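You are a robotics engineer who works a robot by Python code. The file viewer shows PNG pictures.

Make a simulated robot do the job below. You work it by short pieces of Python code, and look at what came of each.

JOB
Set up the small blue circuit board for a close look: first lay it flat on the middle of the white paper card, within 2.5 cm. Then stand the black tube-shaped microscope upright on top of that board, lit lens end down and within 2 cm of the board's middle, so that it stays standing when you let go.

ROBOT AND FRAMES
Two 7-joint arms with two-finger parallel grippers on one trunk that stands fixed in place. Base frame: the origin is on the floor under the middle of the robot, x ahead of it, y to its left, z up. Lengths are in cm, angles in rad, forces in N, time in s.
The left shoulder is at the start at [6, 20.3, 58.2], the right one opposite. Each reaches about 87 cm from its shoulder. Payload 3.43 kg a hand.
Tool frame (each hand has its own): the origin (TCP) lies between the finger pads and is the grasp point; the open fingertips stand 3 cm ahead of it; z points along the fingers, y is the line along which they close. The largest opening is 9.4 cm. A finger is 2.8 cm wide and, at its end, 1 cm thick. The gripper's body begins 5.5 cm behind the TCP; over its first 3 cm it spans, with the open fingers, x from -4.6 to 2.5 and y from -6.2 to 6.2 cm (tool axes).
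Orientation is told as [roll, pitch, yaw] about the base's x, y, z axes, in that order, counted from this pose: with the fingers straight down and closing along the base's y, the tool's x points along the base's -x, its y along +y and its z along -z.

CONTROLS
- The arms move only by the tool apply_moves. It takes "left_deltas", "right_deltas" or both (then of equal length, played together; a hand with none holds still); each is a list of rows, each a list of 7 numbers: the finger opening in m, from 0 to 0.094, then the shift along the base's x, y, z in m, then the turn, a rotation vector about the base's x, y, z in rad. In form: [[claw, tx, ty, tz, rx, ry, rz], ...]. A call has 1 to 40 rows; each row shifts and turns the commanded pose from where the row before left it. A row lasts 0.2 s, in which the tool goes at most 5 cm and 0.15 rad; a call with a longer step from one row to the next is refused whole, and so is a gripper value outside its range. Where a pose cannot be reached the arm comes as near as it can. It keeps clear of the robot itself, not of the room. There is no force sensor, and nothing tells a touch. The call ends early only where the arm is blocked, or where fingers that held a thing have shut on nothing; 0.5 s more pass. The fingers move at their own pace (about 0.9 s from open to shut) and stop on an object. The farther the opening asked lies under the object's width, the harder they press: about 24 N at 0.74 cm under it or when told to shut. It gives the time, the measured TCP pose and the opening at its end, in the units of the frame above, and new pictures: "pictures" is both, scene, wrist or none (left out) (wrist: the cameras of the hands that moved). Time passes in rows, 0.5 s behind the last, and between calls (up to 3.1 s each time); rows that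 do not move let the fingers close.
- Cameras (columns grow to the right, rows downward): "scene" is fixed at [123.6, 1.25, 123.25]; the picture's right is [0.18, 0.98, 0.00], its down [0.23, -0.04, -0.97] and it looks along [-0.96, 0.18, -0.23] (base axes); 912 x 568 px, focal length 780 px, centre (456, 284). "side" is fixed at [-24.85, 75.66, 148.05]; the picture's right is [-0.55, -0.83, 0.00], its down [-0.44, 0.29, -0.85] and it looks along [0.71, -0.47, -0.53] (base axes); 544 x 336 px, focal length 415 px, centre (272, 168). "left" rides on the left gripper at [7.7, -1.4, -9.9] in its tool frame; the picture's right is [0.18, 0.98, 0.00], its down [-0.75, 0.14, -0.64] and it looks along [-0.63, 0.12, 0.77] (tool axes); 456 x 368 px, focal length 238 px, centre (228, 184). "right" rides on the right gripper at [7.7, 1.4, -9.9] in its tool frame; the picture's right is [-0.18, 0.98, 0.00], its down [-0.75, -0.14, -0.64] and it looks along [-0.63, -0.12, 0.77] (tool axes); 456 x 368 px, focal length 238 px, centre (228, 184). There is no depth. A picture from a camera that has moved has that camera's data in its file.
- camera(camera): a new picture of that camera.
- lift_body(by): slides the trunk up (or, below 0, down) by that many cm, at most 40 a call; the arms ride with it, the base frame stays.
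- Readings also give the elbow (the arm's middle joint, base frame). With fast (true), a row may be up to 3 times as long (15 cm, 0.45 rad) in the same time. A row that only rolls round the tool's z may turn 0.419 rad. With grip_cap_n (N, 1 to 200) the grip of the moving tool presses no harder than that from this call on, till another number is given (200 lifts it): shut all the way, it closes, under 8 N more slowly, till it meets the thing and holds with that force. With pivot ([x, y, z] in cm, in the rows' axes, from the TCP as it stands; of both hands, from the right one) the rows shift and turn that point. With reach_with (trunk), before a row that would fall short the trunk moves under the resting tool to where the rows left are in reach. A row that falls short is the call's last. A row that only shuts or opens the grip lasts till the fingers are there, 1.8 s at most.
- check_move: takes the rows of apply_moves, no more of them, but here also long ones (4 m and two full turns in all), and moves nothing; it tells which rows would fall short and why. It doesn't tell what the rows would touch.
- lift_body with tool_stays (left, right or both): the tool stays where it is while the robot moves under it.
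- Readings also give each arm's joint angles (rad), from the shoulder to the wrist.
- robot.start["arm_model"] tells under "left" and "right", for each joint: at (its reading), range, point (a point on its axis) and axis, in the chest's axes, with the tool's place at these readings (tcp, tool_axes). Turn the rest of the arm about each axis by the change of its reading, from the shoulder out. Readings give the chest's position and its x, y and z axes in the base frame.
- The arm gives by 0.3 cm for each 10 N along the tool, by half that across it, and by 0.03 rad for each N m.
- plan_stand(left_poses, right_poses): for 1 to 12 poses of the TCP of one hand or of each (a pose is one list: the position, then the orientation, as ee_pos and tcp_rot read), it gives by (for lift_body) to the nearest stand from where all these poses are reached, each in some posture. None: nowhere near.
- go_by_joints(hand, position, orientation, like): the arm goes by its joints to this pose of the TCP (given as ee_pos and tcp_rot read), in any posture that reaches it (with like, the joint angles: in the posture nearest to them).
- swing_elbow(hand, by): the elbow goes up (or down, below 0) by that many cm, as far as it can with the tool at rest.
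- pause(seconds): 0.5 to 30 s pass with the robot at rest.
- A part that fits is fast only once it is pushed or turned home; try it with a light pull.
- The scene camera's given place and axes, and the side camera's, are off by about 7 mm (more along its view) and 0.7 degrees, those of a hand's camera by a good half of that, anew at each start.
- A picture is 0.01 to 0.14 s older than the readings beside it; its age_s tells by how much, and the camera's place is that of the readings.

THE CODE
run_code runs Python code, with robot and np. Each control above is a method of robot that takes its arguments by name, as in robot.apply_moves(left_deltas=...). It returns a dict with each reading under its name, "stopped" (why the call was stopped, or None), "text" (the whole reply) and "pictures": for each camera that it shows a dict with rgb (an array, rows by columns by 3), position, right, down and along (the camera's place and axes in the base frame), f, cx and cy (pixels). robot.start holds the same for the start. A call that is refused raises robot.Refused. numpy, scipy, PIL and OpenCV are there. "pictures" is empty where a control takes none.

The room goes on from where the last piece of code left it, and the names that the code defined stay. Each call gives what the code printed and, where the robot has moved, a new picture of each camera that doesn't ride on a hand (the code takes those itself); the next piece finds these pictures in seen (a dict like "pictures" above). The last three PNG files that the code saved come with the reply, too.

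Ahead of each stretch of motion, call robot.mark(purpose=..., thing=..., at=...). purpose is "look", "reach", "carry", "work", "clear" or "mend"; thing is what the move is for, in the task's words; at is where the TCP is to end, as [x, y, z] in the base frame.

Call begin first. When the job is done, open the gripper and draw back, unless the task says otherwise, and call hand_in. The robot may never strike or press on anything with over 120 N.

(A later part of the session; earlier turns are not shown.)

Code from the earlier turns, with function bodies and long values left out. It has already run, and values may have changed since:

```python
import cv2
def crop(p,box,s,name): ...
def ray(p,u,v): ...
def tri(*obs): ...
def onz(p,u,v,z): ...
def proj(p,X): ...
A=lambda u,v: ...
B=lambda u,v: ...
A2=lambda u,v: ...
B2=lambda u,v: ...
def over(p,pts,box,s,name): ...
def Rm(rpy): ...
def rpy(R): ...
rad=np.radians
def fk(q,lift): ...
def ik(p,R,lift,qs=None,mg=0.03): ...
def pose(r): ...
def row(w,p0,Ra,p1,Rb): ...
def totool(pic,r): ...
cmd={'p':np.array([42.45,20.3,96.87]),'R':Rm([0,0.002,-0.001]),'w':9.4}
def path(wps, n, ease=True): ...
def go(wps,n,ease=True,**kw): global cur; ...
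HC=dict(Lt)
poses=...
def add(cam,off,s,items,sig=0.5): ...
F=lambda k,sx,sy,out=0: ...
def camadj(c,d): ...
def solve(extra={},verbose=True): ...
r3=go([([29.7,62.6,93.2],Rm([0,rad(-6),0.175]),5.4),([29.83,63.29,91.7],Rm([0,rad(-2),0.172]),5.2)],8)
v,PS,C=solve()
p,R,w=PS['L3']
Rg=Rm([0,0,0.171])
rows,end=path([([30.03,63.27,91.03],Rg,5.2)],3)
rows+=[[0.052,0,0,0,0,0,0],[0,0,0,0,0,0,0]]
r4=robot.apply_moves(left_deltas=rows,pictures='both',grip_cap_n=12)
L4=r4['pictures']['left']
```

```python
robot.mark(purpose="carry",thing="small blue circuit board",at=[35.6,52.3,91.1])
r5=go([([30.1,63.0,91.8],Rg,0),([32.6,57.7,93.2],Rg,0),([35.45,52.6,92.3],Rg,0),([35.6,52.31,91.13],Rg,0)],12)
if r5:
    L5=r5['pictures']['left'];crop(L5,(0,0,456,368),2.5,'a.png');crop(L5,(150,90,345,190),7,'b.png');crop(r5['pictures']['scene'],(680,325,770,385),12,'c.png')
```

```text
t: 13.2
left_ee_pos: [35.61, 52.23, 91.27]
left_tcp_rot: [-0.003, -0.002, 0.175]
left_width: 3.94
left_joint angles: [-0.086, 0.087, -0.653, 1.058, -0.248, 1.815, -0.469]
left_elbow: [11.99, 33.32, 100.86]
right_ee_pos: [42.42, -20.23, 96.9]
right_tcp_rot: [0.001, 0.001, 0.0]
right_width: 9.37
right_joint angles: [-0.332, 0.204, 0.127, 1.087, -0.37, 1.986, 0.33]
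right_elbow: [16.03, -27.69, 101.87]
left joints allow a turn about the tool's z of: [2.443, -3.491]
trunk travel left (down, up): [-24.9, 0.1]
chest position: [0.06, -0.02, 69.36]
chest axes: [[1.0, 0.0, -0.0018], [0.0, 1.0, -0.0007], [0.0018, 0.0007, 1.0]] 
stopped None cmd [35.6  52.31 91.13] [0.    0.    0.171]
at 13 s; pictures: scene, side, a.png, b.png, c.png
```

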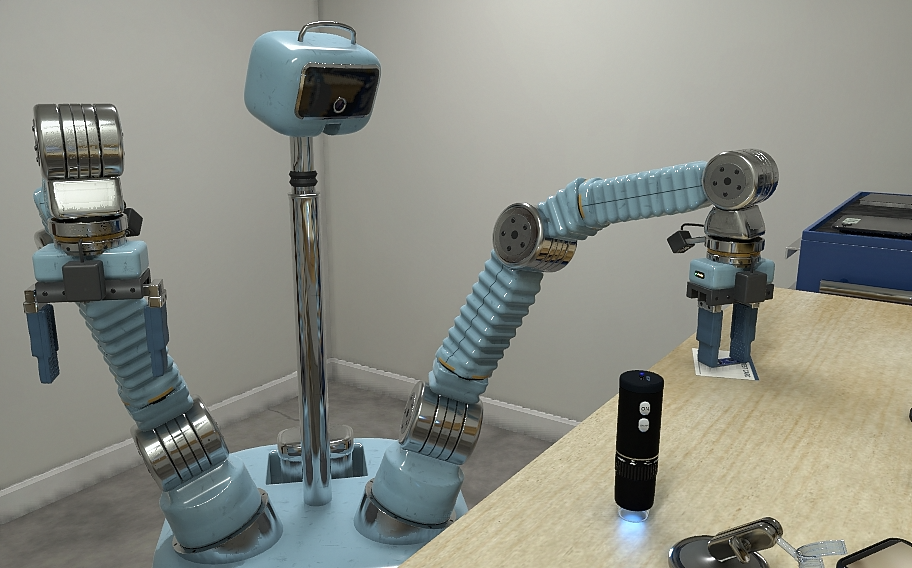

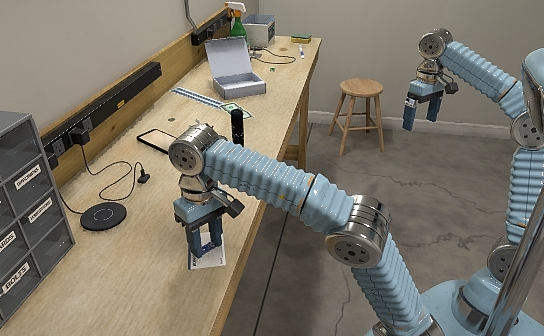

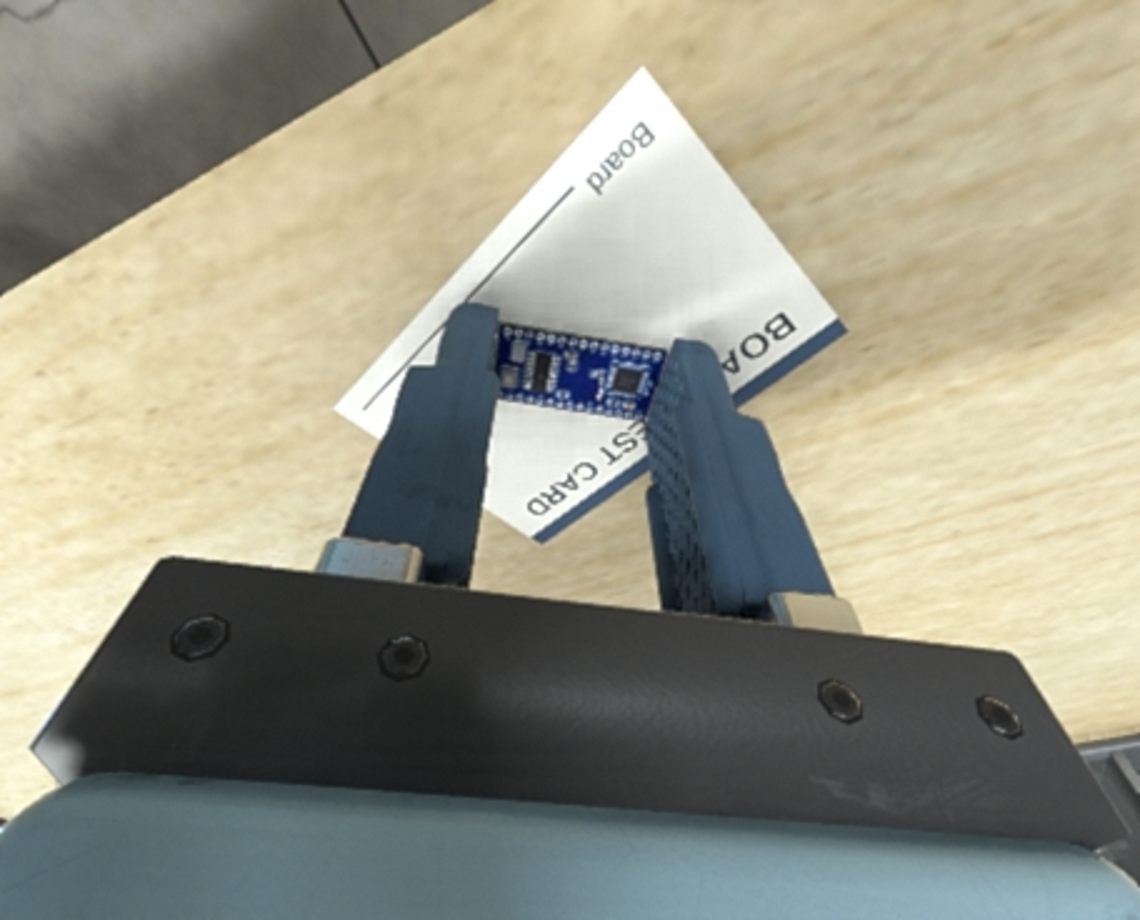

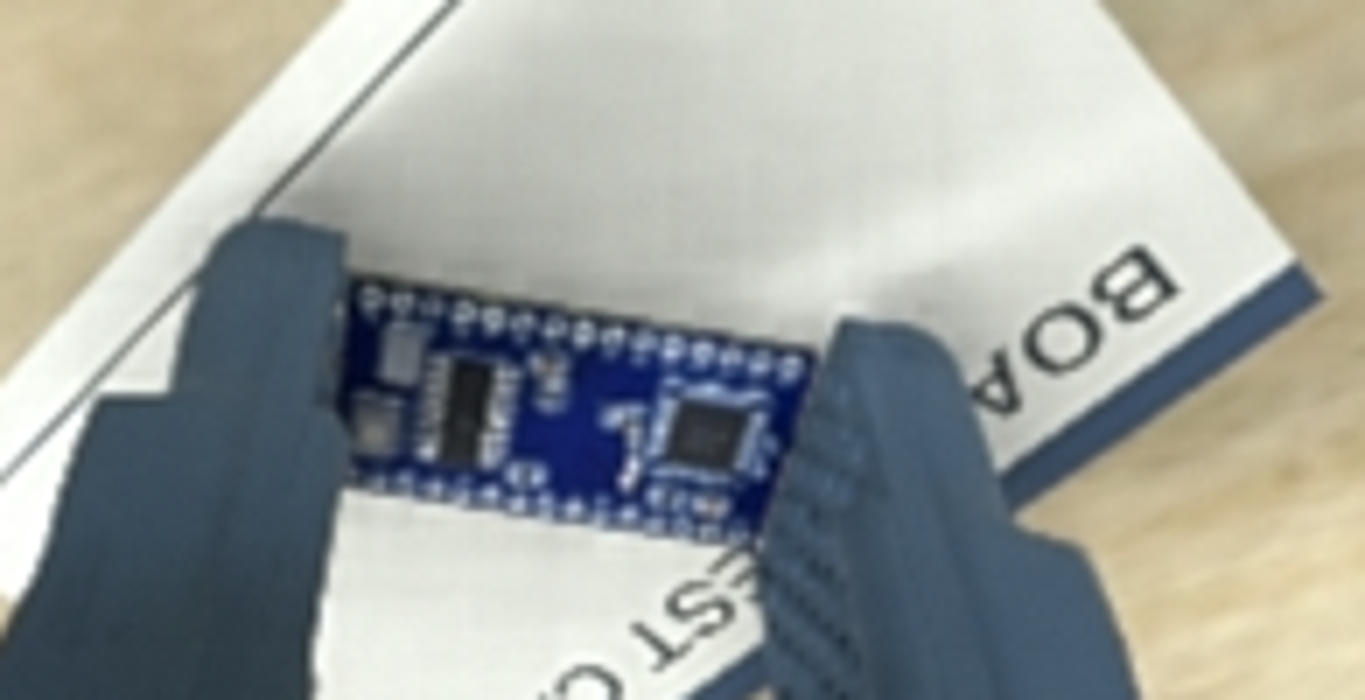

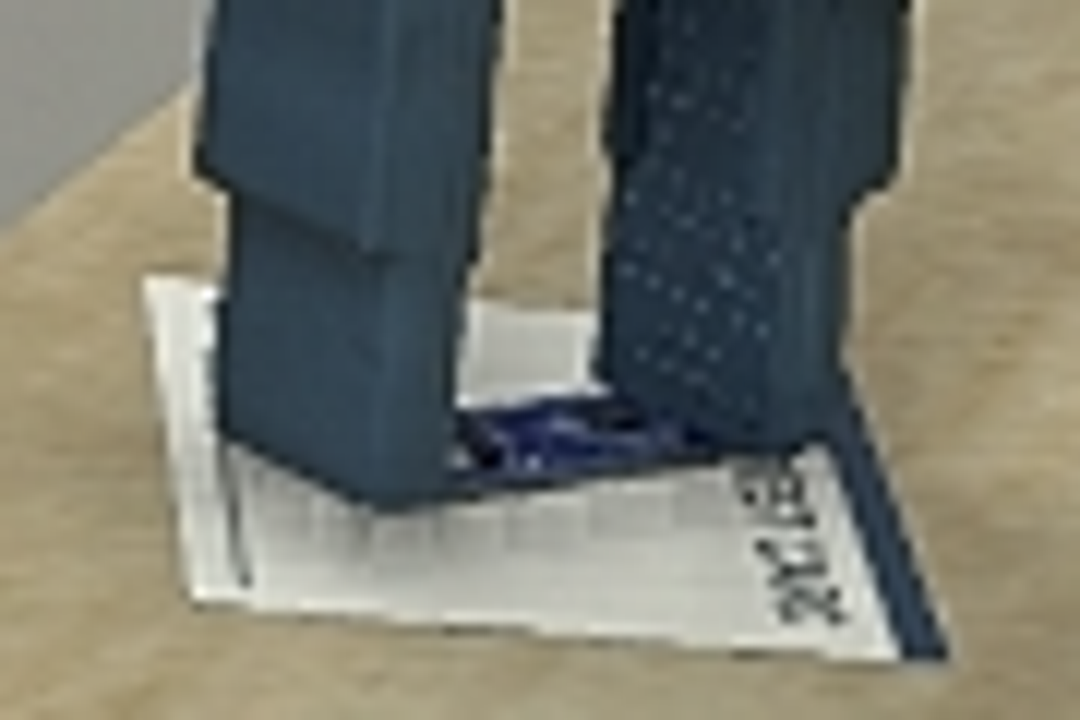

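```python
poses['L5']=((pose(r5)[0]+r5['cmd']['p'])/2,pose(r5)[1],3.95)
add('L5',(0,0),2.5,[(('c',-1,-1),(643,66)),(('c',-1,1),(848,331)),(('c',1,1),(541,544)),(('c',1,-1),(333,408))],0.6)
add('sc',(680,325),12,[(F('L5',1,1),(592,378)),(F('L5',1,-1,.9),(218,436)),(F('L5',-1,-1,.9),(382,516))])
v,PS,C=solve(verbose=False);print(v['z'],v['tip'],v['card'],PS['L5'][0],'gap',PS['L5'][0][2]-v['tip'][0]-v['z'][0])
Z=v['z'][0]
m=lambda u,vv:(C['sc'],590+u/6,360+vv/6)
print('bottom',onz(*m(261,925),Z),'ring l/r/front',onz(*m(168,915),Z),onz(*m(355,928),Z),onz(*m(270,974),Z))
print('top',tri(m(311,108),(C['sd'],120+526/4.5,80+143/4.5)),'bot',tri(m(261,925),(C['sd'],120+534/4.5,80+318/4.5)))
mc=onz(*m(261,925),Z)
def hitcyl(o,d,c,r):
    a=d[:2]@d[:2];b=2*d[:2]@(o-c)[:2];cc=(o-c)[:2]@(o-c)[:2]-r*r;t=(-b-np.sqrt(b*b-4*a*cc))/2/a;X=o+t*d;return np.degrees(np.arctan2(*(X-c)[[1,0]])),X[2]-Z
def dist(o,d,c): 
    n=np.array([-d[1],d[0]]);n/=np.linalg.norm(n);return n@(c-o)[:2]
for uv in[(177,150),(443,150),(160,530),(414,540),(149,820),(386,830)]:print(uv,dist(*ray(*m(*uv)),mc))
for n,uv in[('b1',(329,290)),('b2',(323,390)),('ring',(300,597)),('knurl low',(285,722)),('body low',(280,904)),('top',(320,152))]:print(n,hitcyl(*ray(*m(*uv)),mc,1.7))
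print(onz(C['sc'],600+240/3.5,270+1000/3.5,Z+.3),onz(C['sd'],120+431/4.5,80+277/4.5,Z+.3),onz(C['sd'],120+484/4.5,80+275/4.5,Z+.3),onz(C['sd'],120+431/4.5,80+303/4.5,Z))
```

```text
[88.28] [2.694 1.348 0.077] [35.624 52.31  -0.426 10.463  7.346] [35.572 52.283 91.205] gap 0.23208285392826156
bottom [67.749 26.347 88.28 ] ring l/r/front [67.267 25.175 88.28 ] [68.058 27.6   88.28 ] [68.953 25.966 88.28 ]
top (array([ 67.87 ,  26.247, 100.42 ]), [0.0, 0.0]) bot (array([67.706, 26.385, 88.247]), [0.02, 0.02])
(177, 150) -1.7396181967788305
(443, 150) 1.6843720264372166
(160, 530) -1.676545265738957
(414, 540) 1.6733743266682877
(149, 820) -1.5997985707054025
(386, 830) 1.5799779312831685
b1 (np.float64(-13.382599477548183), np.float64(10.224917204495938))
b2 (np.float64(-13.108881718793883), np.float64(8.818335952095538))
ring (np.float64(-17.17441774043304), np.float64(5.8495386298459096))
knurl low (np.float64(-20.142141434427277), np.float64(4.0180846012182485))
body low (np.float64(-17.088223575619647), np.float64(1.3204839686722778))
top (np.float64(-21.100843037218915), np.float64(12.129226196612663))
[74.237 26.378 88.58 ] [75.829 29.644 88.58 ] [74.11  26.573 88.58 ] [73.136 31.042 88.28 ]
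at 13 s; pictures: none, as the robot has not moved
```

```python
mc=np.array([67.78,26.33,Z])
Rmic=Rm([0,rad(-58),rad(5)])
pg=np.array([mc[0],mc[1],Z+8.3]);ppre=pg-7.5*Rmic[:,2]
save=dict(cmd)
rowsA=[[0,0,0,-0.001,0,0,0]]
cmd['p']=cmd['p']+[0,0,-0.1];cmd['w']=5.0
rowsB,end=path([([35.6,52.3,92.6],Rg,5.0),([40,45,97],Rm([0,rad(-20),rad(9)]),5.6),([55,28,101.5],Rm([0,rad(-53),rad(5)]),7.0),(ppre,Rmic,7.0)],19)
rowsB=[[0.05,0,0,0,0,0,0]]+rowsB
c=robot.check_move(left_deltas=rowsA+rowsB)['text'];print(c,ppre,np.linalg.norm(np.array(rowsB)[:,1:4],axis=1).max(),np.linalg.norm(np.array(rowsB)[:,4:],axis=1).max())
if 'every row' in c:
    robot.apply_moves(left_deltas=rowsA)
    robot.mark(purpose="clear",thing="small blue circuit board",at=[35.6,52.3,91.0])
    ra=robot.apply_moves(left_deltas=rowsB[:1],pictures='wrist');print(ra['left_ee_pos'],ra['left_width'])
    crop(ra['pictures']['left'],(150,90,345,190),7,'b.png')
    robot.mark(purpose="reach",thing="black tube-shaped microscope",at=[float(x) for x in pg])
    r6=robot.apply_moves(left_deltas=rowsB[1:],pictures='both');cmd.update(p=end[0],R=end[1],w=end[2]);cur=r6;r6['cmd']=dict(cmd);print(r6['text'],r6['stopped'])
    L6=r6['pictures']['left'];crop(L6,(0,0,456,368),2.5,'a.png');crop(r6['pictures']['scene'],(680,325,770,385),12,'c.png')
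else: cmd.update(save)
```

```text
every row is in reach [ 61.444  25.776 100.554] 0.037172666991999295 0.09739488130860165
[35.58, 52.28, 91.15] 5.04
t: 19.3
left_ee_pos: [61.19, 25.8, 100.53]
left_tcp_rot: [0.003, -1.011, 0.085]
left_width: 6.83
left_joint angles: [-0.414, 0.138, -0.161, 1.312, -0.665, 0.808, 0.396]
left_elbow: [13.97, 28.98, 101.9]
right_ee_pos: [42.37, -20.27, 96.82]
right_tcp_rot: [0.001, 0.001, 0.0]
right_width: 9.37
right_joint angles: [-0.332, 0.201, 0.126, 1.091, -0.37, 1.986, 0.33]
right_elbow: [15.7, -27.91, 101.54]
left joints allow a turn about the tool's z of: [3.316, -2.618]
trunk travel left (down, up): [-24.9, 0.1]
chest position: [0.08, -0.06, 69.36]
chest axes: [[1.0, 0.0, -0.0021], [0.0, 1.0, -0.0001], [0.0021, 0.0001, 1.0]] None
at 19 s; pictures: scene, side, b.png, a.png, c.png
```

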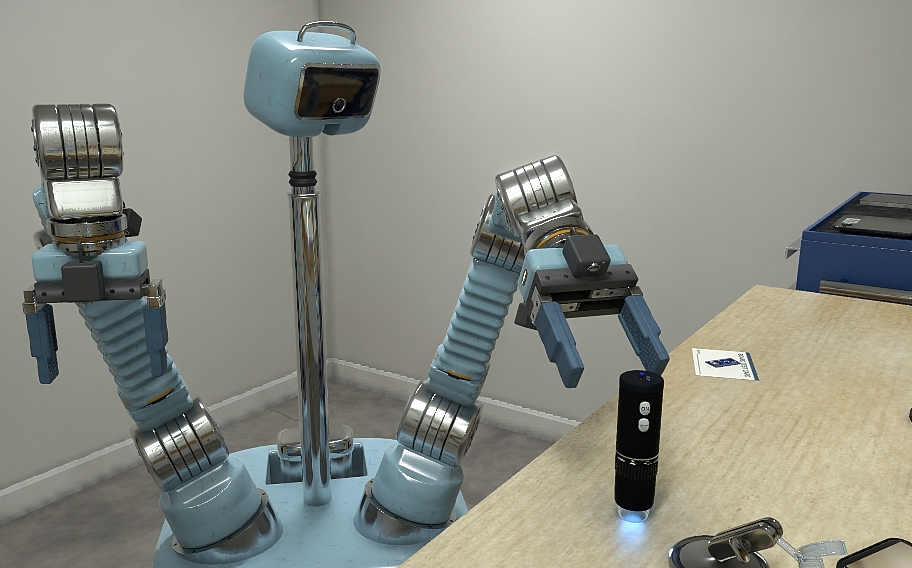

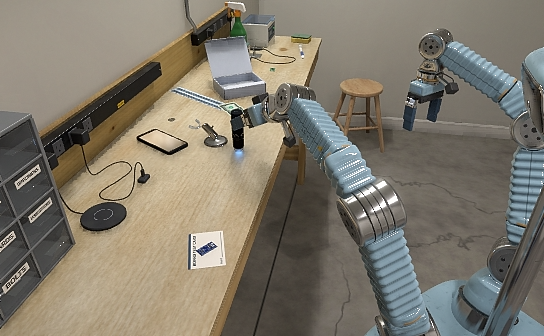

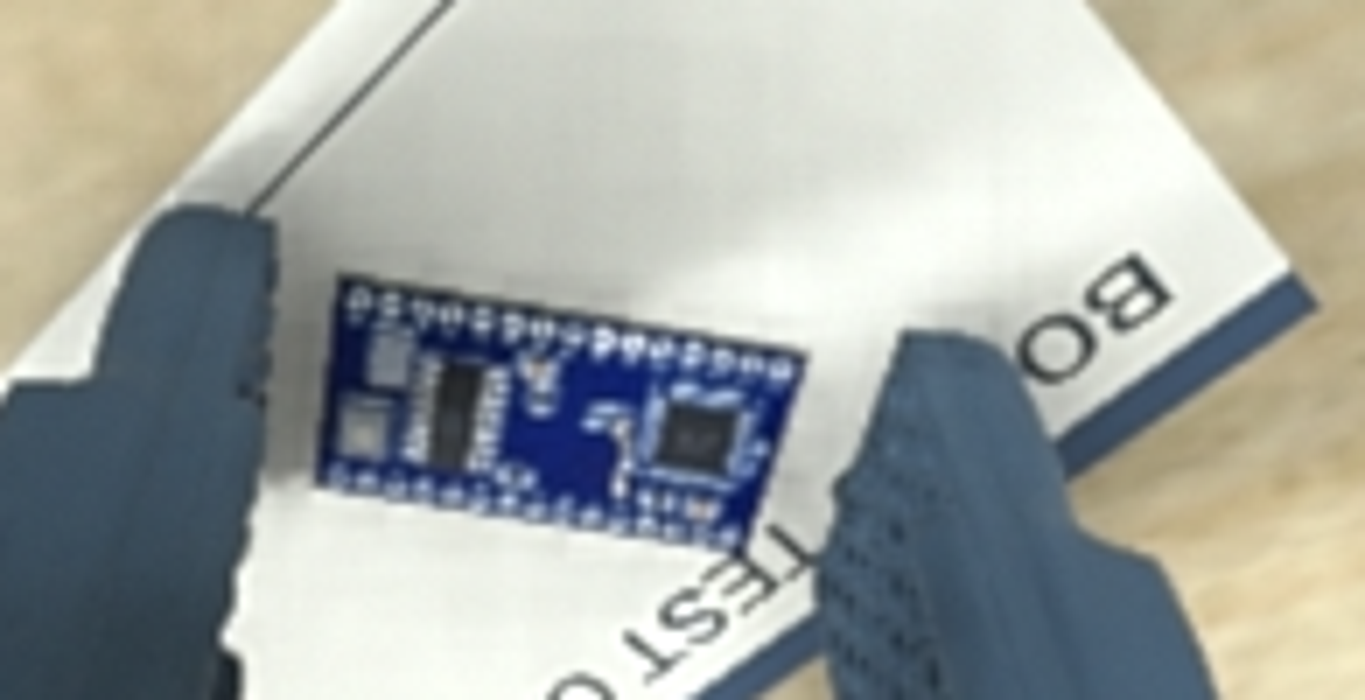

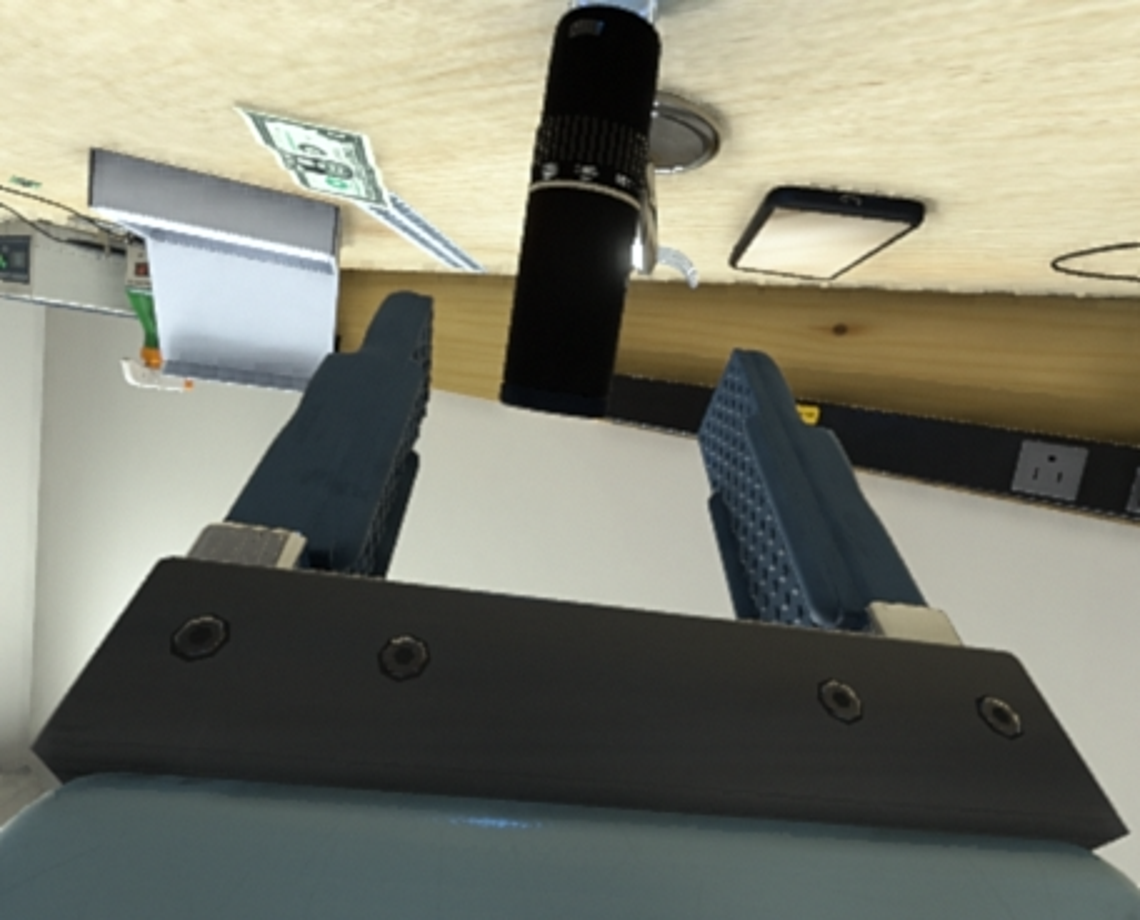

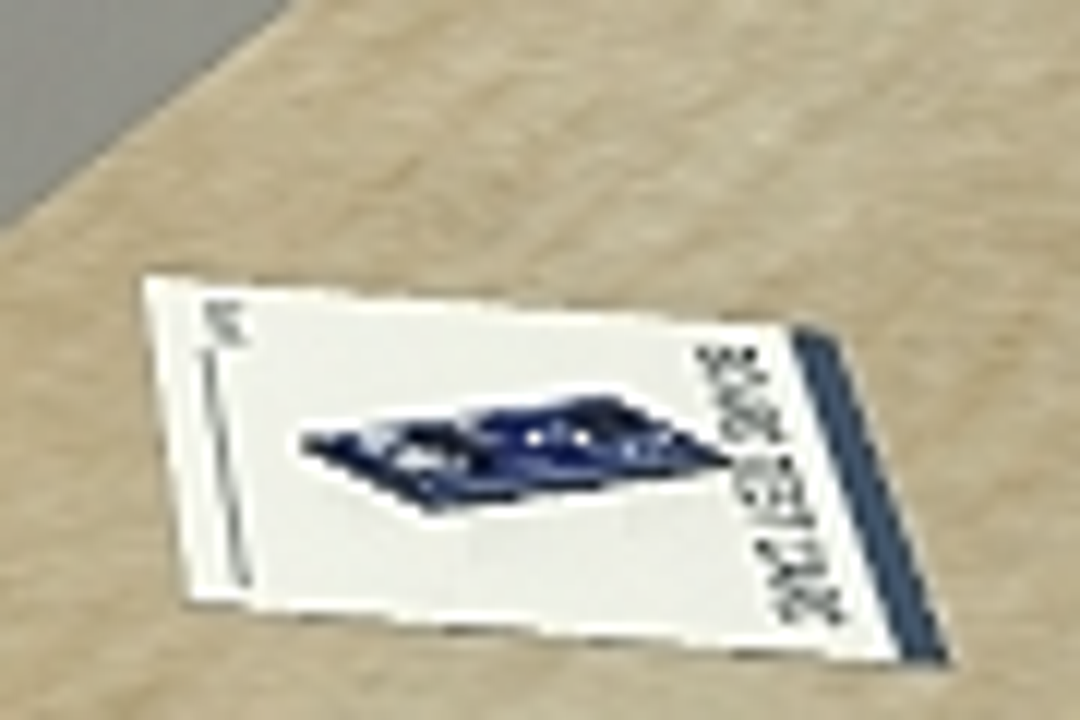

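```python
poses['L6']=((pose(r6)[0]+r6['cmd']['p'])/2,pose(r6)[1],6.85)
v,PS,C=solve(verbose=False)
print('fk',fk(np.array(r6['left_joint angles']),11.19)[0],'cam-derived',L6['position']-pose(r6)[1]@HC['position'])
for uv in[(503,385),(611,395),(525,220),(635,235),(548,70),(657,85)]:print(uv,dist(*ray(C['L6'],uv[0]/2.5,uv[1]/2.5),mc))
# board relative to the card, from the scene camera
bb=[onz(C['sc'],680+u/12,325+w/12,Z+.04+h) for u,w,h in[(296,440,.14),(432,516,0),(742,464,0.05),(608,394,.14)]];print(np.array(bb),np.mean(bb,0))
sd6=seen['side'];crop(sd6,(180,225,235,275),20,'a.png')
p,R,w=PS['L6'];tips=[p+R@[sx*1.35,sy*(w/2+.07),v['tip'][0]] for sx in(1,-1) for sy in(1,-1)]
over(dict(C['sc'],rgb=seen['scene']['rgb']),tips,(530,310,690,410),8,'b.png')
# board from the hand picture at release, relative to the card's corner
cc=onz(C['L5'],150+1322/7,90+303/7,Z+.04)
o=v['card'];c_,s_=np.cos(o[2]),np.sin(o[2]);ct=np.array([o[0]-c_*o[3]/2-s_*o[4]/2,o[1]-s_*o[3]/2+c_*o[4]/2,Z+.04]);print(cc-ct)
bb=[onz(C['L5'],150+u/7,90+w/7,Z+.04+h) for u,w,h in[(337,272,0),(809,352,0),(746,553,.14),(312,486,.14)]];print(np.mean(bb,0),np.mean(bb,0)-(cc-ct))
```

```text
fk [ 61.139  25.762 100.845] cam-derived [ 61.278  25.734 100.67 ]
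(503, 385) 1.750037905271237
(611, 395) -1.6191897843069403
(525, 220) 1.7928986190075857
(635, 235) -1.5417360111485354
(548, 70) 1.7441807211224074
(657, 85) -1.4593411739815818
[[34.961 49.976 88.46 ]
 [37.022 50.451 88.32 ]
 [36.277 54.435 88.37 ]
 [34.218 54.032 88.46 ]] [35.62  52.223 88.402]
[ 0.045 -0.004  0.   ]
[35.728 52.221 88.39 ] [35.684 52.225 88.39 ]
at 19 s; pictures: a.png, b.png
```

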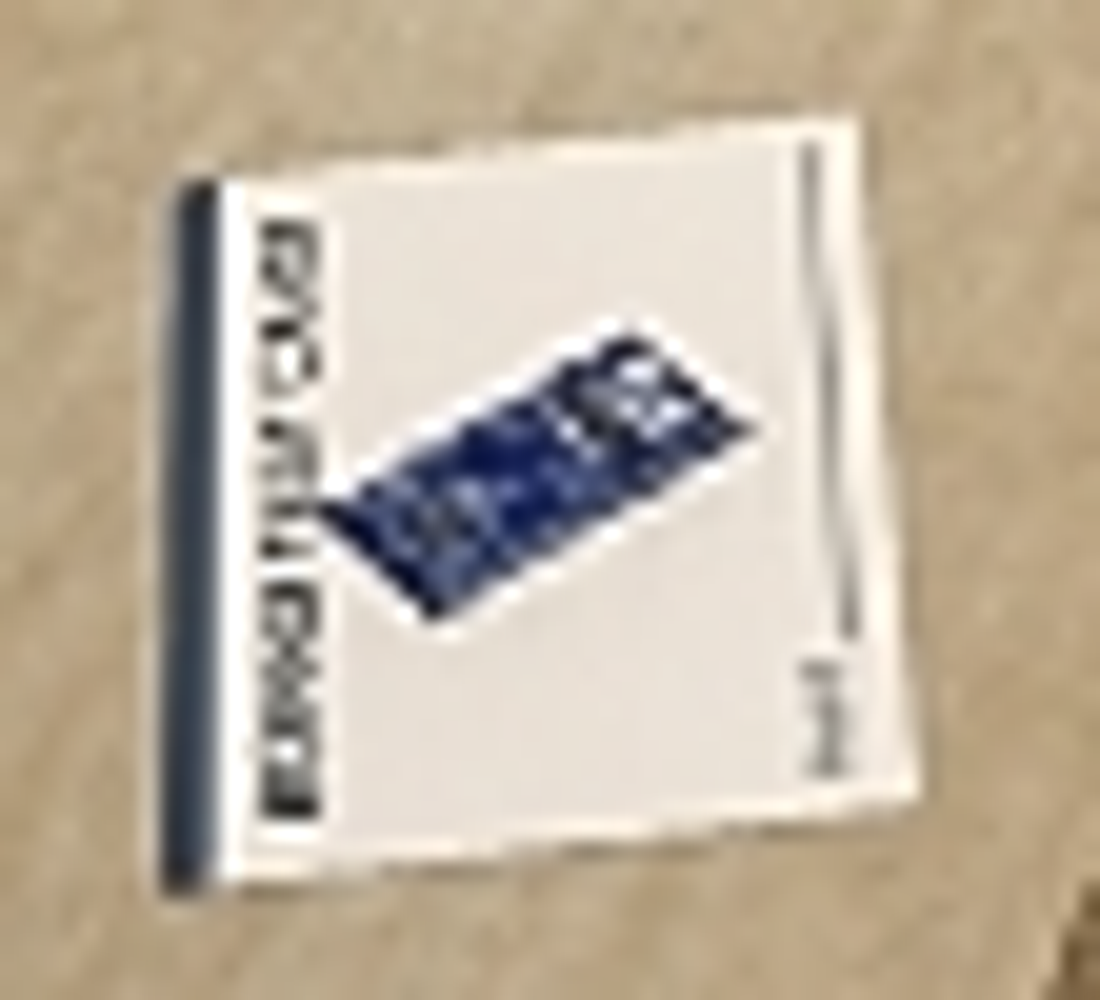

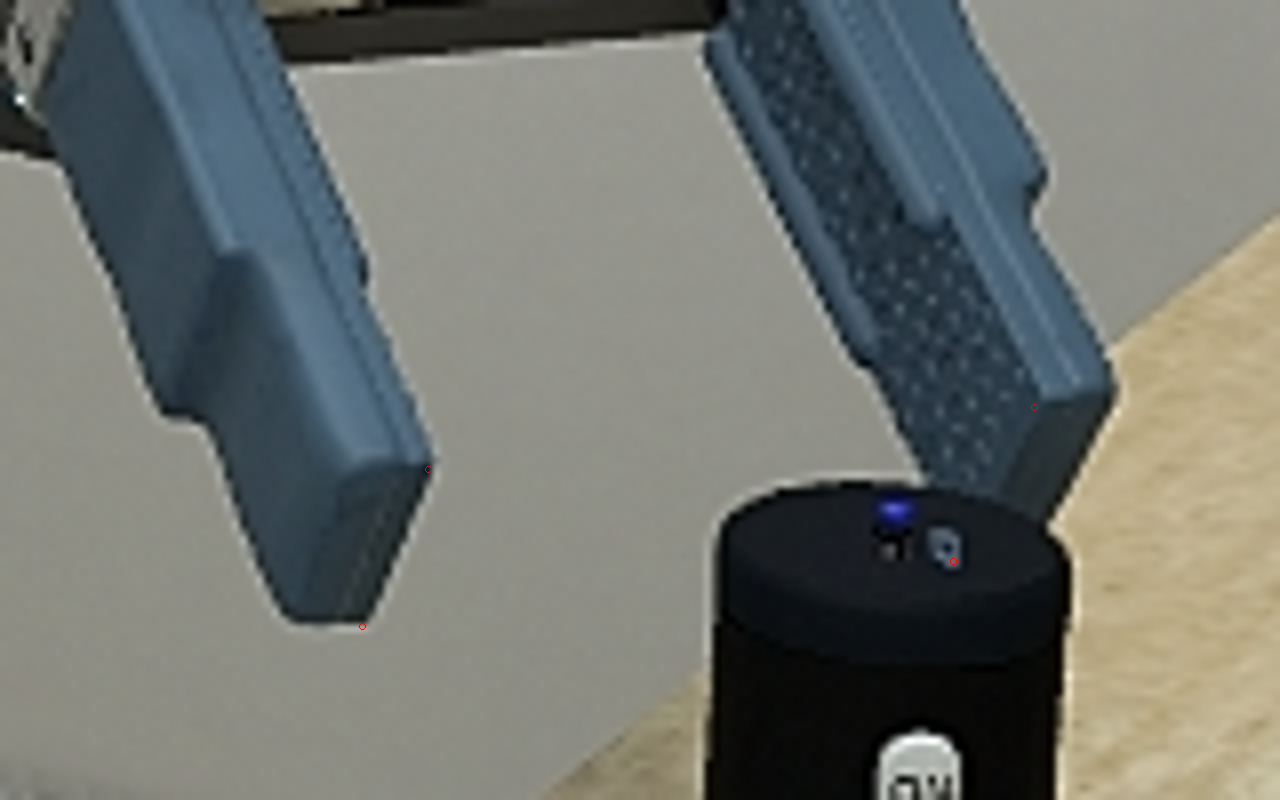

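```python
bcen=np.array([35.65,52.22])
pg=np.array([67.8,26.25,Z+8.3])+0.5*Rmic[:,2]
robot.mark(purpose="reach",thing="black tube-shaped microscope",at=[float(x) for x in pg])
rows,end=path([(pg,Rmic,5.6)],7)
rows+=[[0.05,0,0,0,0,0,0],[0,0,0,0,0,0,0]]
c=robot.check_move(left_deltas=rows)['text'];print(c)
if 'every row' in c:
    r7=robot.apply_moves(left_deltas=rows,pictures='both',grip_cap_n=18)
    cmd.update(p=end[0],R=end[1],w=0);cur=r7;r7['cmd']=dict(cmd);print(r7['text'],r7['stopped'],cmd['p'])
    L7=r7['pictures']['left'];crop(L7,(0,0,456,368),2.5,'a.png');sc7=r7['pictures']['scene'];crop(sc7,(590,360,690,540),6,'c.png')
```

```text
every row is in reach
t: 22.6
left_ee_pos: [68.11, 26.24, 96.38]
left_tcp_rot: [-0.004, -1.01, 0.091]
left_width: 3.78
left_joint angles: [-0.375, 0.321, -0.257, 1.19, -0.524, 0.693, 0.304]
left_elbow: [19.6, 26.79, 100.5]
right_ee_pos: [42.37, -20.27, 96.83]
right_tcp_rot: [0.001, 0.001, 0.0]
right_width: 9.37
right_joint angles: [-0.333, 0.201, 0.127, 1.087, -0.372, 1.988, 0.33]
right_elbow: [15.56, -28.11, 101.59]
left joints allow a turn about the tool's z of: [3.491, -3.491]
trunk travel left (down, up): [-24.9, 0.1]
chest position: [0.1, -0.06, 69.31]
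chest axes: [[1.0, 0.0, -0.0024], [0.0, 1.0, -0.0001], [0.0024, 0.0001, 1.0]] None [68.222 26.287 96.315]
at 23 s; pictures: scene, side, a.png, c.png
```

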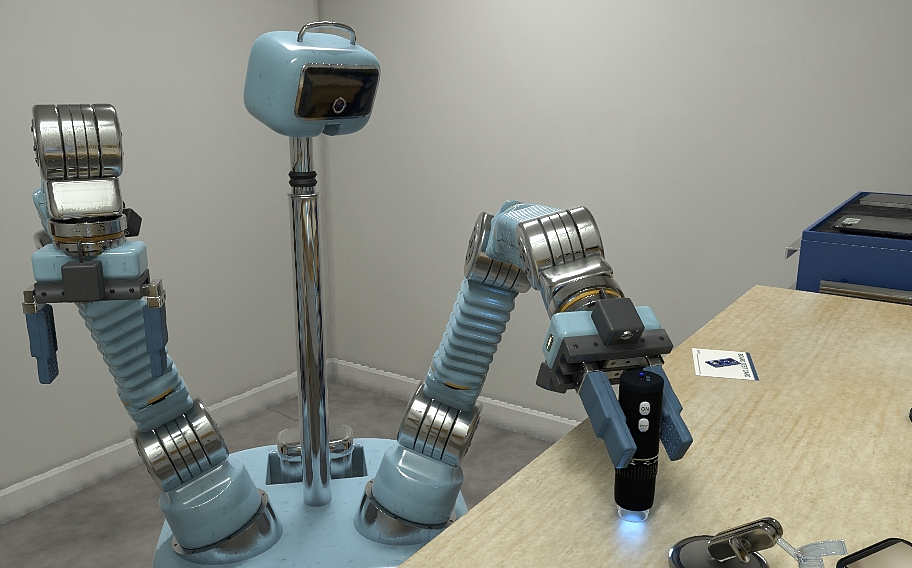

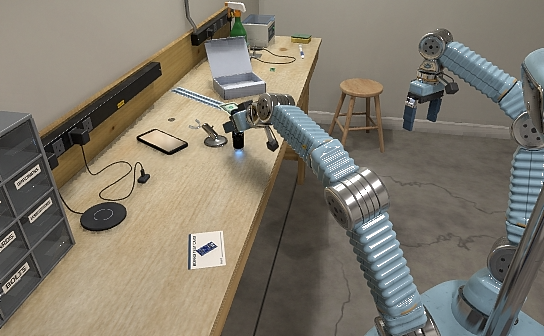

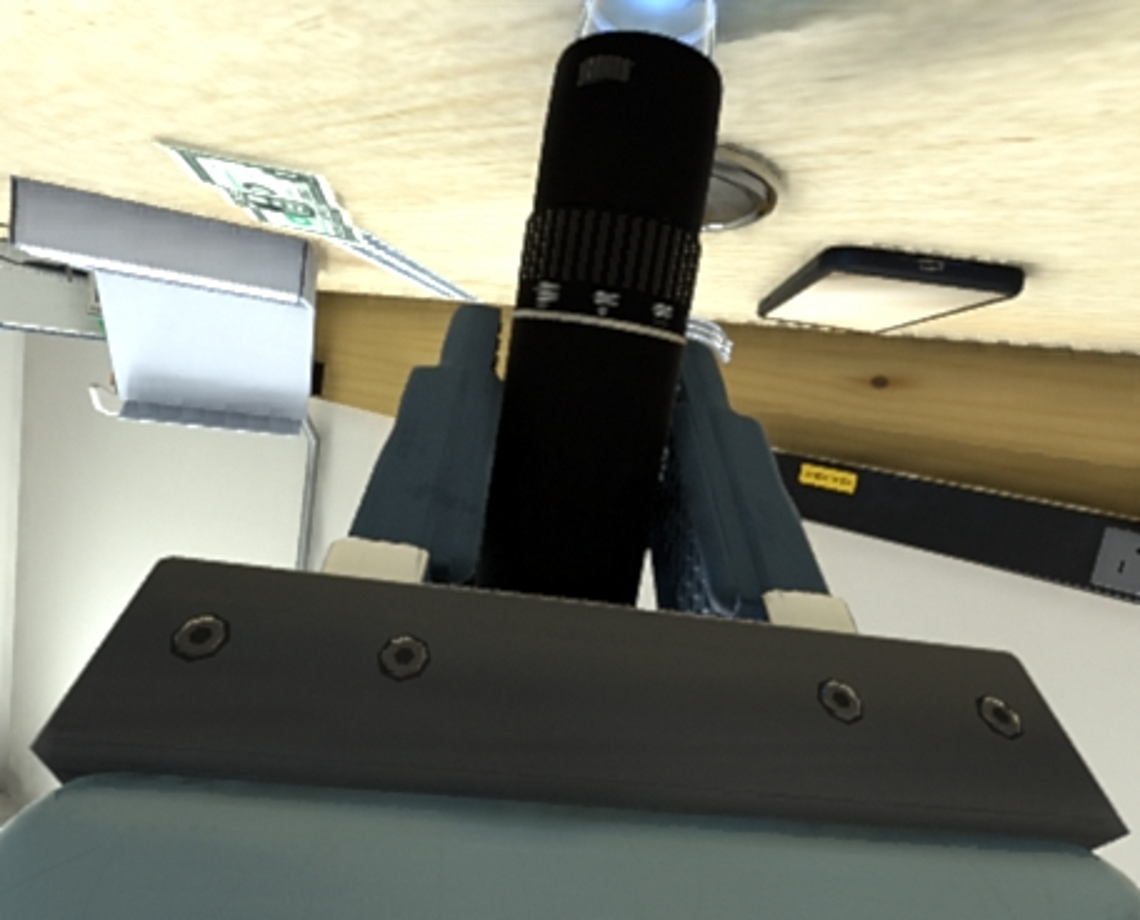

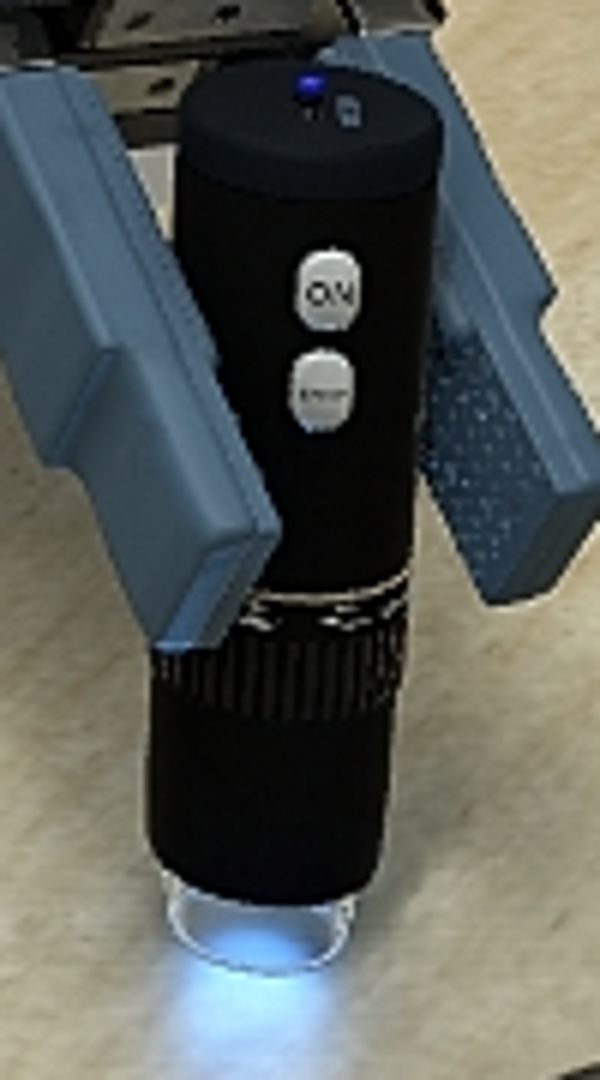

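```python
rr=robot.camera(camera='left');L7b=rr['pictures']['left']
g=lambda p,b:cv2.cvtColor(p['rgb'][b[1]:b[3],b[0]:b[2]],cv2.COLOR_RGB2GRAY).astype(np.float32)
sh=cv2.phaseCorrelate(g(L7,(140,115,200,175)),g(L7b,(140,115,200,175)));print(sh)
Rpl=Rm([0,rad(-58),rad(28)])
off=Rmic.T@(np.array([67.8,26.28,Z])-cmd['p'])  # lens centre in the tool frame
ppl=np.array([bcen[0],bcen[1],Z+0.2])-Rpl@off;print(off,ppl)
if abs(sh[0][0])<0.6:
    robot.mark(purpose="carry",thing="black tube-shaped microscope",at=[float(x) for x in ppl])
    r8=go([(cmd['p']+[-0.3,0.1,1.8],Rmic,0),([53,40,100.0],Rm([0,rad(-58),rad(17)]),0),(ppl+[0.7,-0.5,2.3],Rpl,0),(ppl+[0,0,0.7],Rpl,0)],20)
    if r8:
        L8=r8['pictures']['left'];crop(L8,(0,0,456,368),2.5,'a.png');sc8=r8['pictures']['scene'];crop(sc8,(680,255,770,385),8,'c.png')
```

```text
((0.03452306738033073, 0.008214102692242875), 1.0046326531304253)
[7.037 0.03  3.901] [36.036 52.391 96.515]
t: 27.6
left_ee_pos: [35.89, 52.35, 97.44]
left_tcp_rot: [-0.003, -1.016, 0.489]
left_width: 3.77
left_joint angles: [-0.284, -0.553, -0.368, 1.754, -0.873, 0.874, 0.351]
left_elbow: [-8.0, 36.09, 96.62]
right_ee_pos: [42.49, -20.23, 97.06]
right_tcp_rot: [0.001, 0.001, 0.0]
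right_width: 9.37
right_joint angles: [-0.332, 0.204, 0.126, 1.086, -0.372, 1.988, 0.328]
right_elbow: [15.8, -27.83, 101.77]
left joints allow a turn about the tool's z of: [3.491, -4.014]
trunk travel left (down, up): [-24.9, 0.1]
chest position: [0.06, 0.06, 69.23]
chest axes: [[1.0, 0.0, -0.0012], [0.0, 1.0, -0.0007], [0.0012, 0.0007, 1.0]] 
stopped None cmd [36.036 52.391 97.215] [ 0.    -1.012  0.489]
at 28 s; pictures: scene, side, a.png, c.png
```

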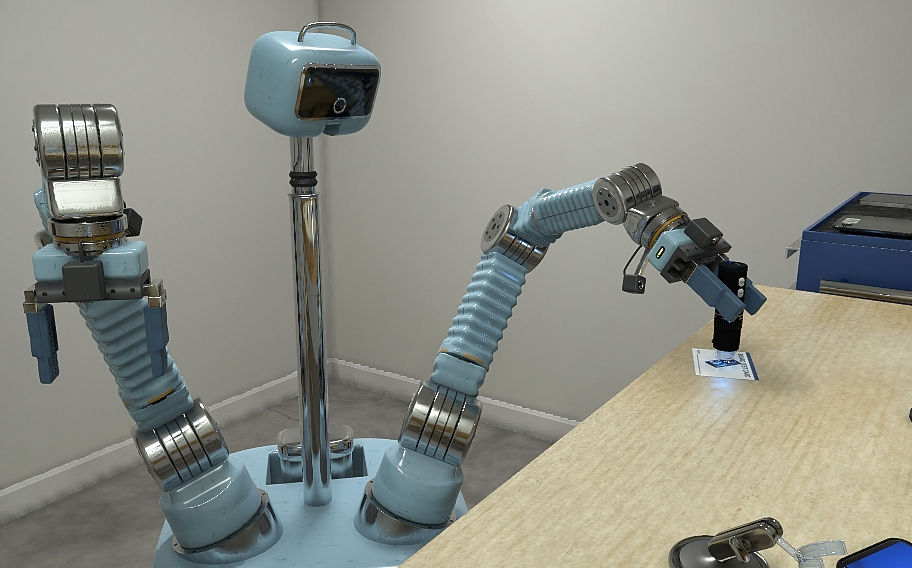

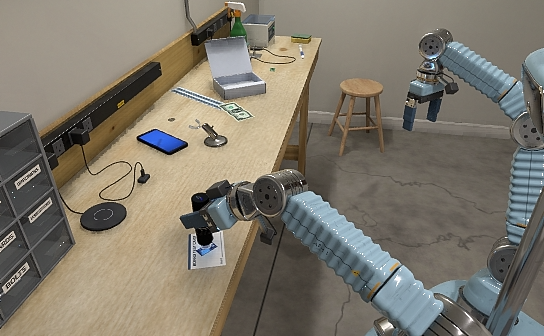

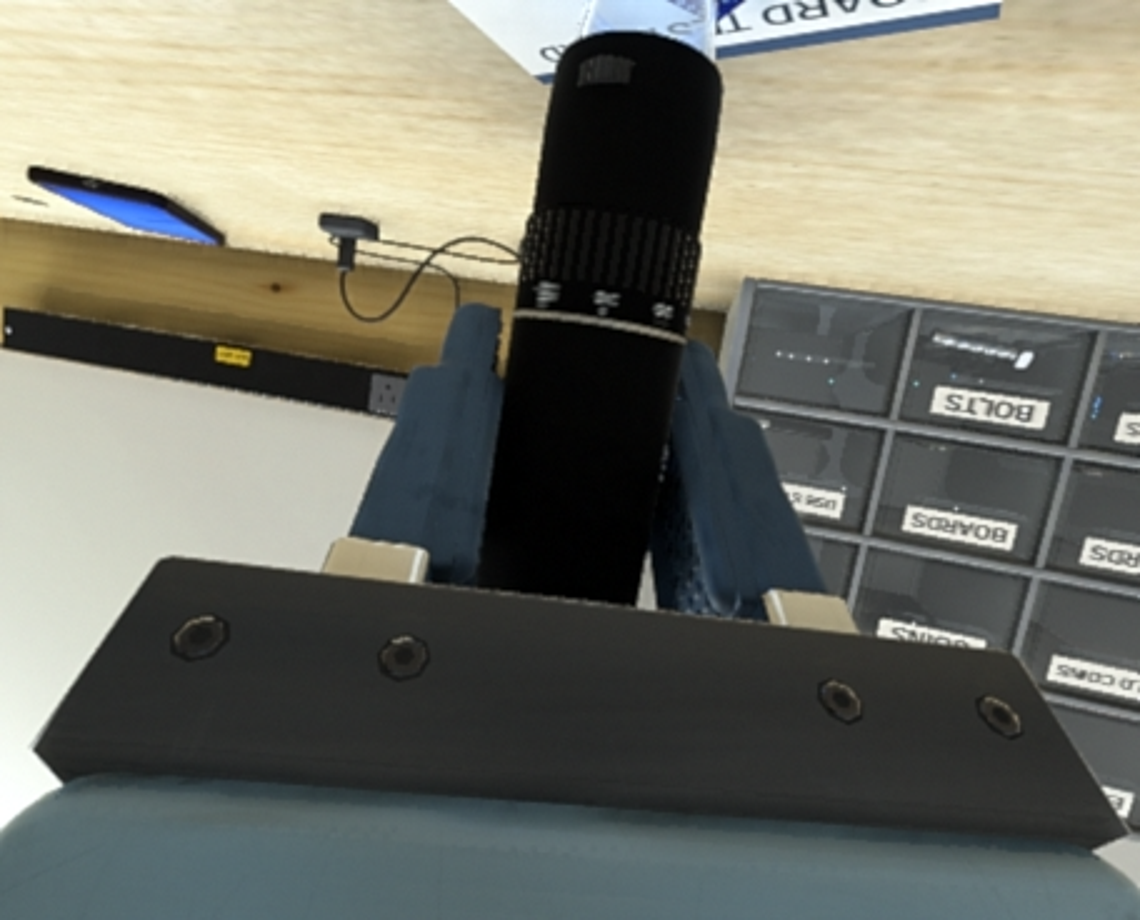

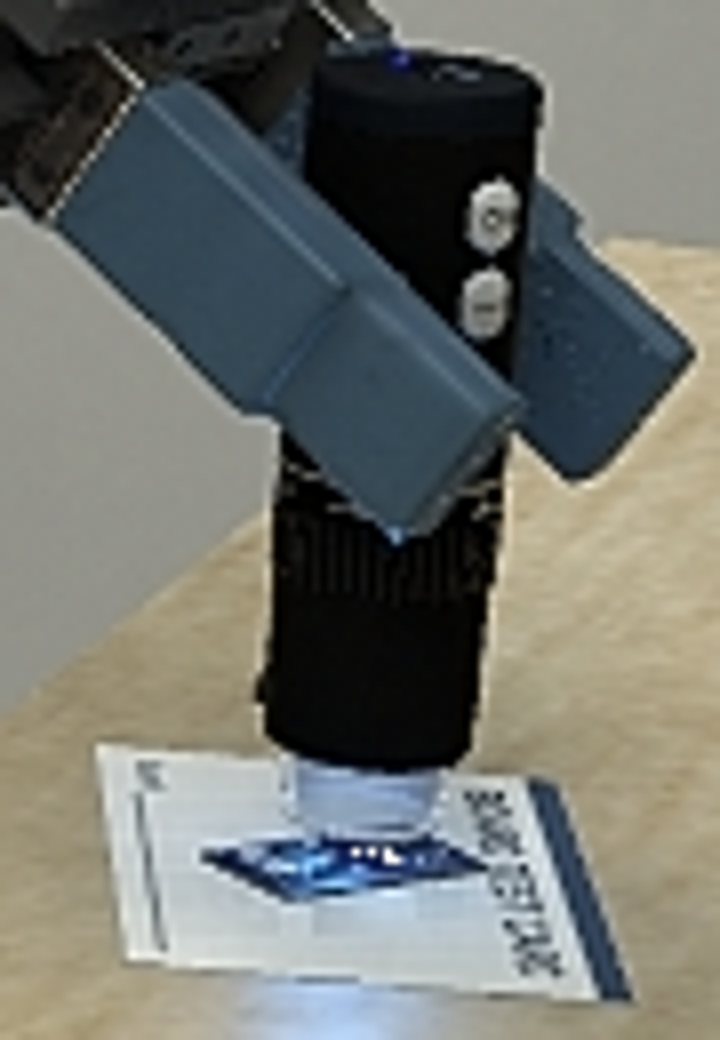

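```python
sd8=seen['side'];sc8=seen['scene']
b3=np.array([*bcen,Z])
m8=lambda u,w:(C['sc'],680+u/8,255+w/8)
for uv in[(310,110),(542,110),(274,490),(505,490),(265,725),(476,735)]:print(uv,dist(*ray(*m8(*uv)),b3))
for n,uv in[('b1 10.22',(493,215)),('b2 8.82',(486,303)),('body low 1.32',(375,769))]:print(n,hitcyl(*ray(*m8(*uv)),b3,1.7))
poses['L8']=((pose(r8)[0]+r8['cmd']['p'])/2,pose(r8)[1],3.77);poses['L7']=((pose(r7)[0]+r7['cmd']['p'])/2,pose(r7)[1],3.77)
add('L8',(0,0),2.5,[(('c',-1,1),(1000,17))],0.7)
add('sc',(680,255),8,[(F('L8',-1,-1),(526,403)),(F('L8',1,1),(575,485))],0.6)
add('sc',(590,360),6,[(F('L7',-1,-1),(281,530)),(F('L7',1,1),(487,604)),(F('L7',-1,1),(562,492)),(F('L7',1,-1),(218,645))],0.6)
add('sc',(530,310),8,[(F('L6',-1,-1),(434,463)),(F('L6',1,-1),(367,622)),(F('L6',-1,1),(1045,400))],0.6)
v,PS,C=solve(verbose=False);print(v['z'],v['card'],PS['L7'][0],PS['L8'][0],rpy(PS['L7'][1]),rpy(PS['L8'][1]))
Z2=v['z'][0]
mb=tri((C['sc'],590+261/6,360+925/6),(C['sd'],120+534/4.5,80+318/4.5))[0];mt=tri((C['sc'],590+311/6,360+108/6),(C['sd'],120+526/4.5,80+143/4.5))[0];print(mb,mt)
m0=np.array([*(mb+mt)[:2]/2,Z2])
o7=PS['L7'][1].T@(m0-PS['L7'][0]);now=PS['L8'][0]+PS['L8'][1]@o7;ax=PS['L8'][1]@PS['L7'][1].T@[0,0,1];print('lens now',now,now[2]-Z2,ax)
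def rings(c,ax=np.array([0,0,1.])): return [c+ax*h+r*np.array([np.cos(a),np.sin(a),0]) for h,r in[(0,1.27),(1.32,1.55),(12.13,1.7)] for a in np.linspace(0,2*np.pi,16,endpoint=False)]
over(dict(C['sc'],rgb=sc8['rgb']),rings(now,ax),(680,255,770,385),8,'a.png');over(dict(C['sd'],rgb=sd8['rgb']),rings(now,ax),(170,185,240,275),12,'b.png');over(dict(C['sc'],rgb=sc7['rgb']),rings(m0),(590,360,690,540),6,'c.png')
```

```text
(310, 110) -1.5646216694484782
(542, 110) 1.8240974434212547
(274, 490) -1.606911058701987
(505, 490) 1.8207390347307753
(265, 725) -1.4326774759806333
(476, 735) 1.742349250414694
b1 10.22 (np.float64(16.56652844628896), np.float64(11.226986728589068))
b2 8.82 (np.float64(17.573781300043024), np.float64(9.822747316134624))
body low 1.32 (np.float64(-21.06924569994976), np.float64(2.291447312993057))
[88.064] [35.642 52.301 -0.426 10.47   7.351] [68.157 26.258 96.37 ] [35.962 52.399 97.35 ] [-0.004 -1.01   0.091] [-0.002 -1.016  0.488]
[67.728 26.378 88.007] [ 67.916  26.236 100.182]
lens now [35.674 52.344 89.043] 0.9783357592387318 [-0.005 -0.004  1.   ]
at 28 s; pictures: a.png, b.png, c.png
```

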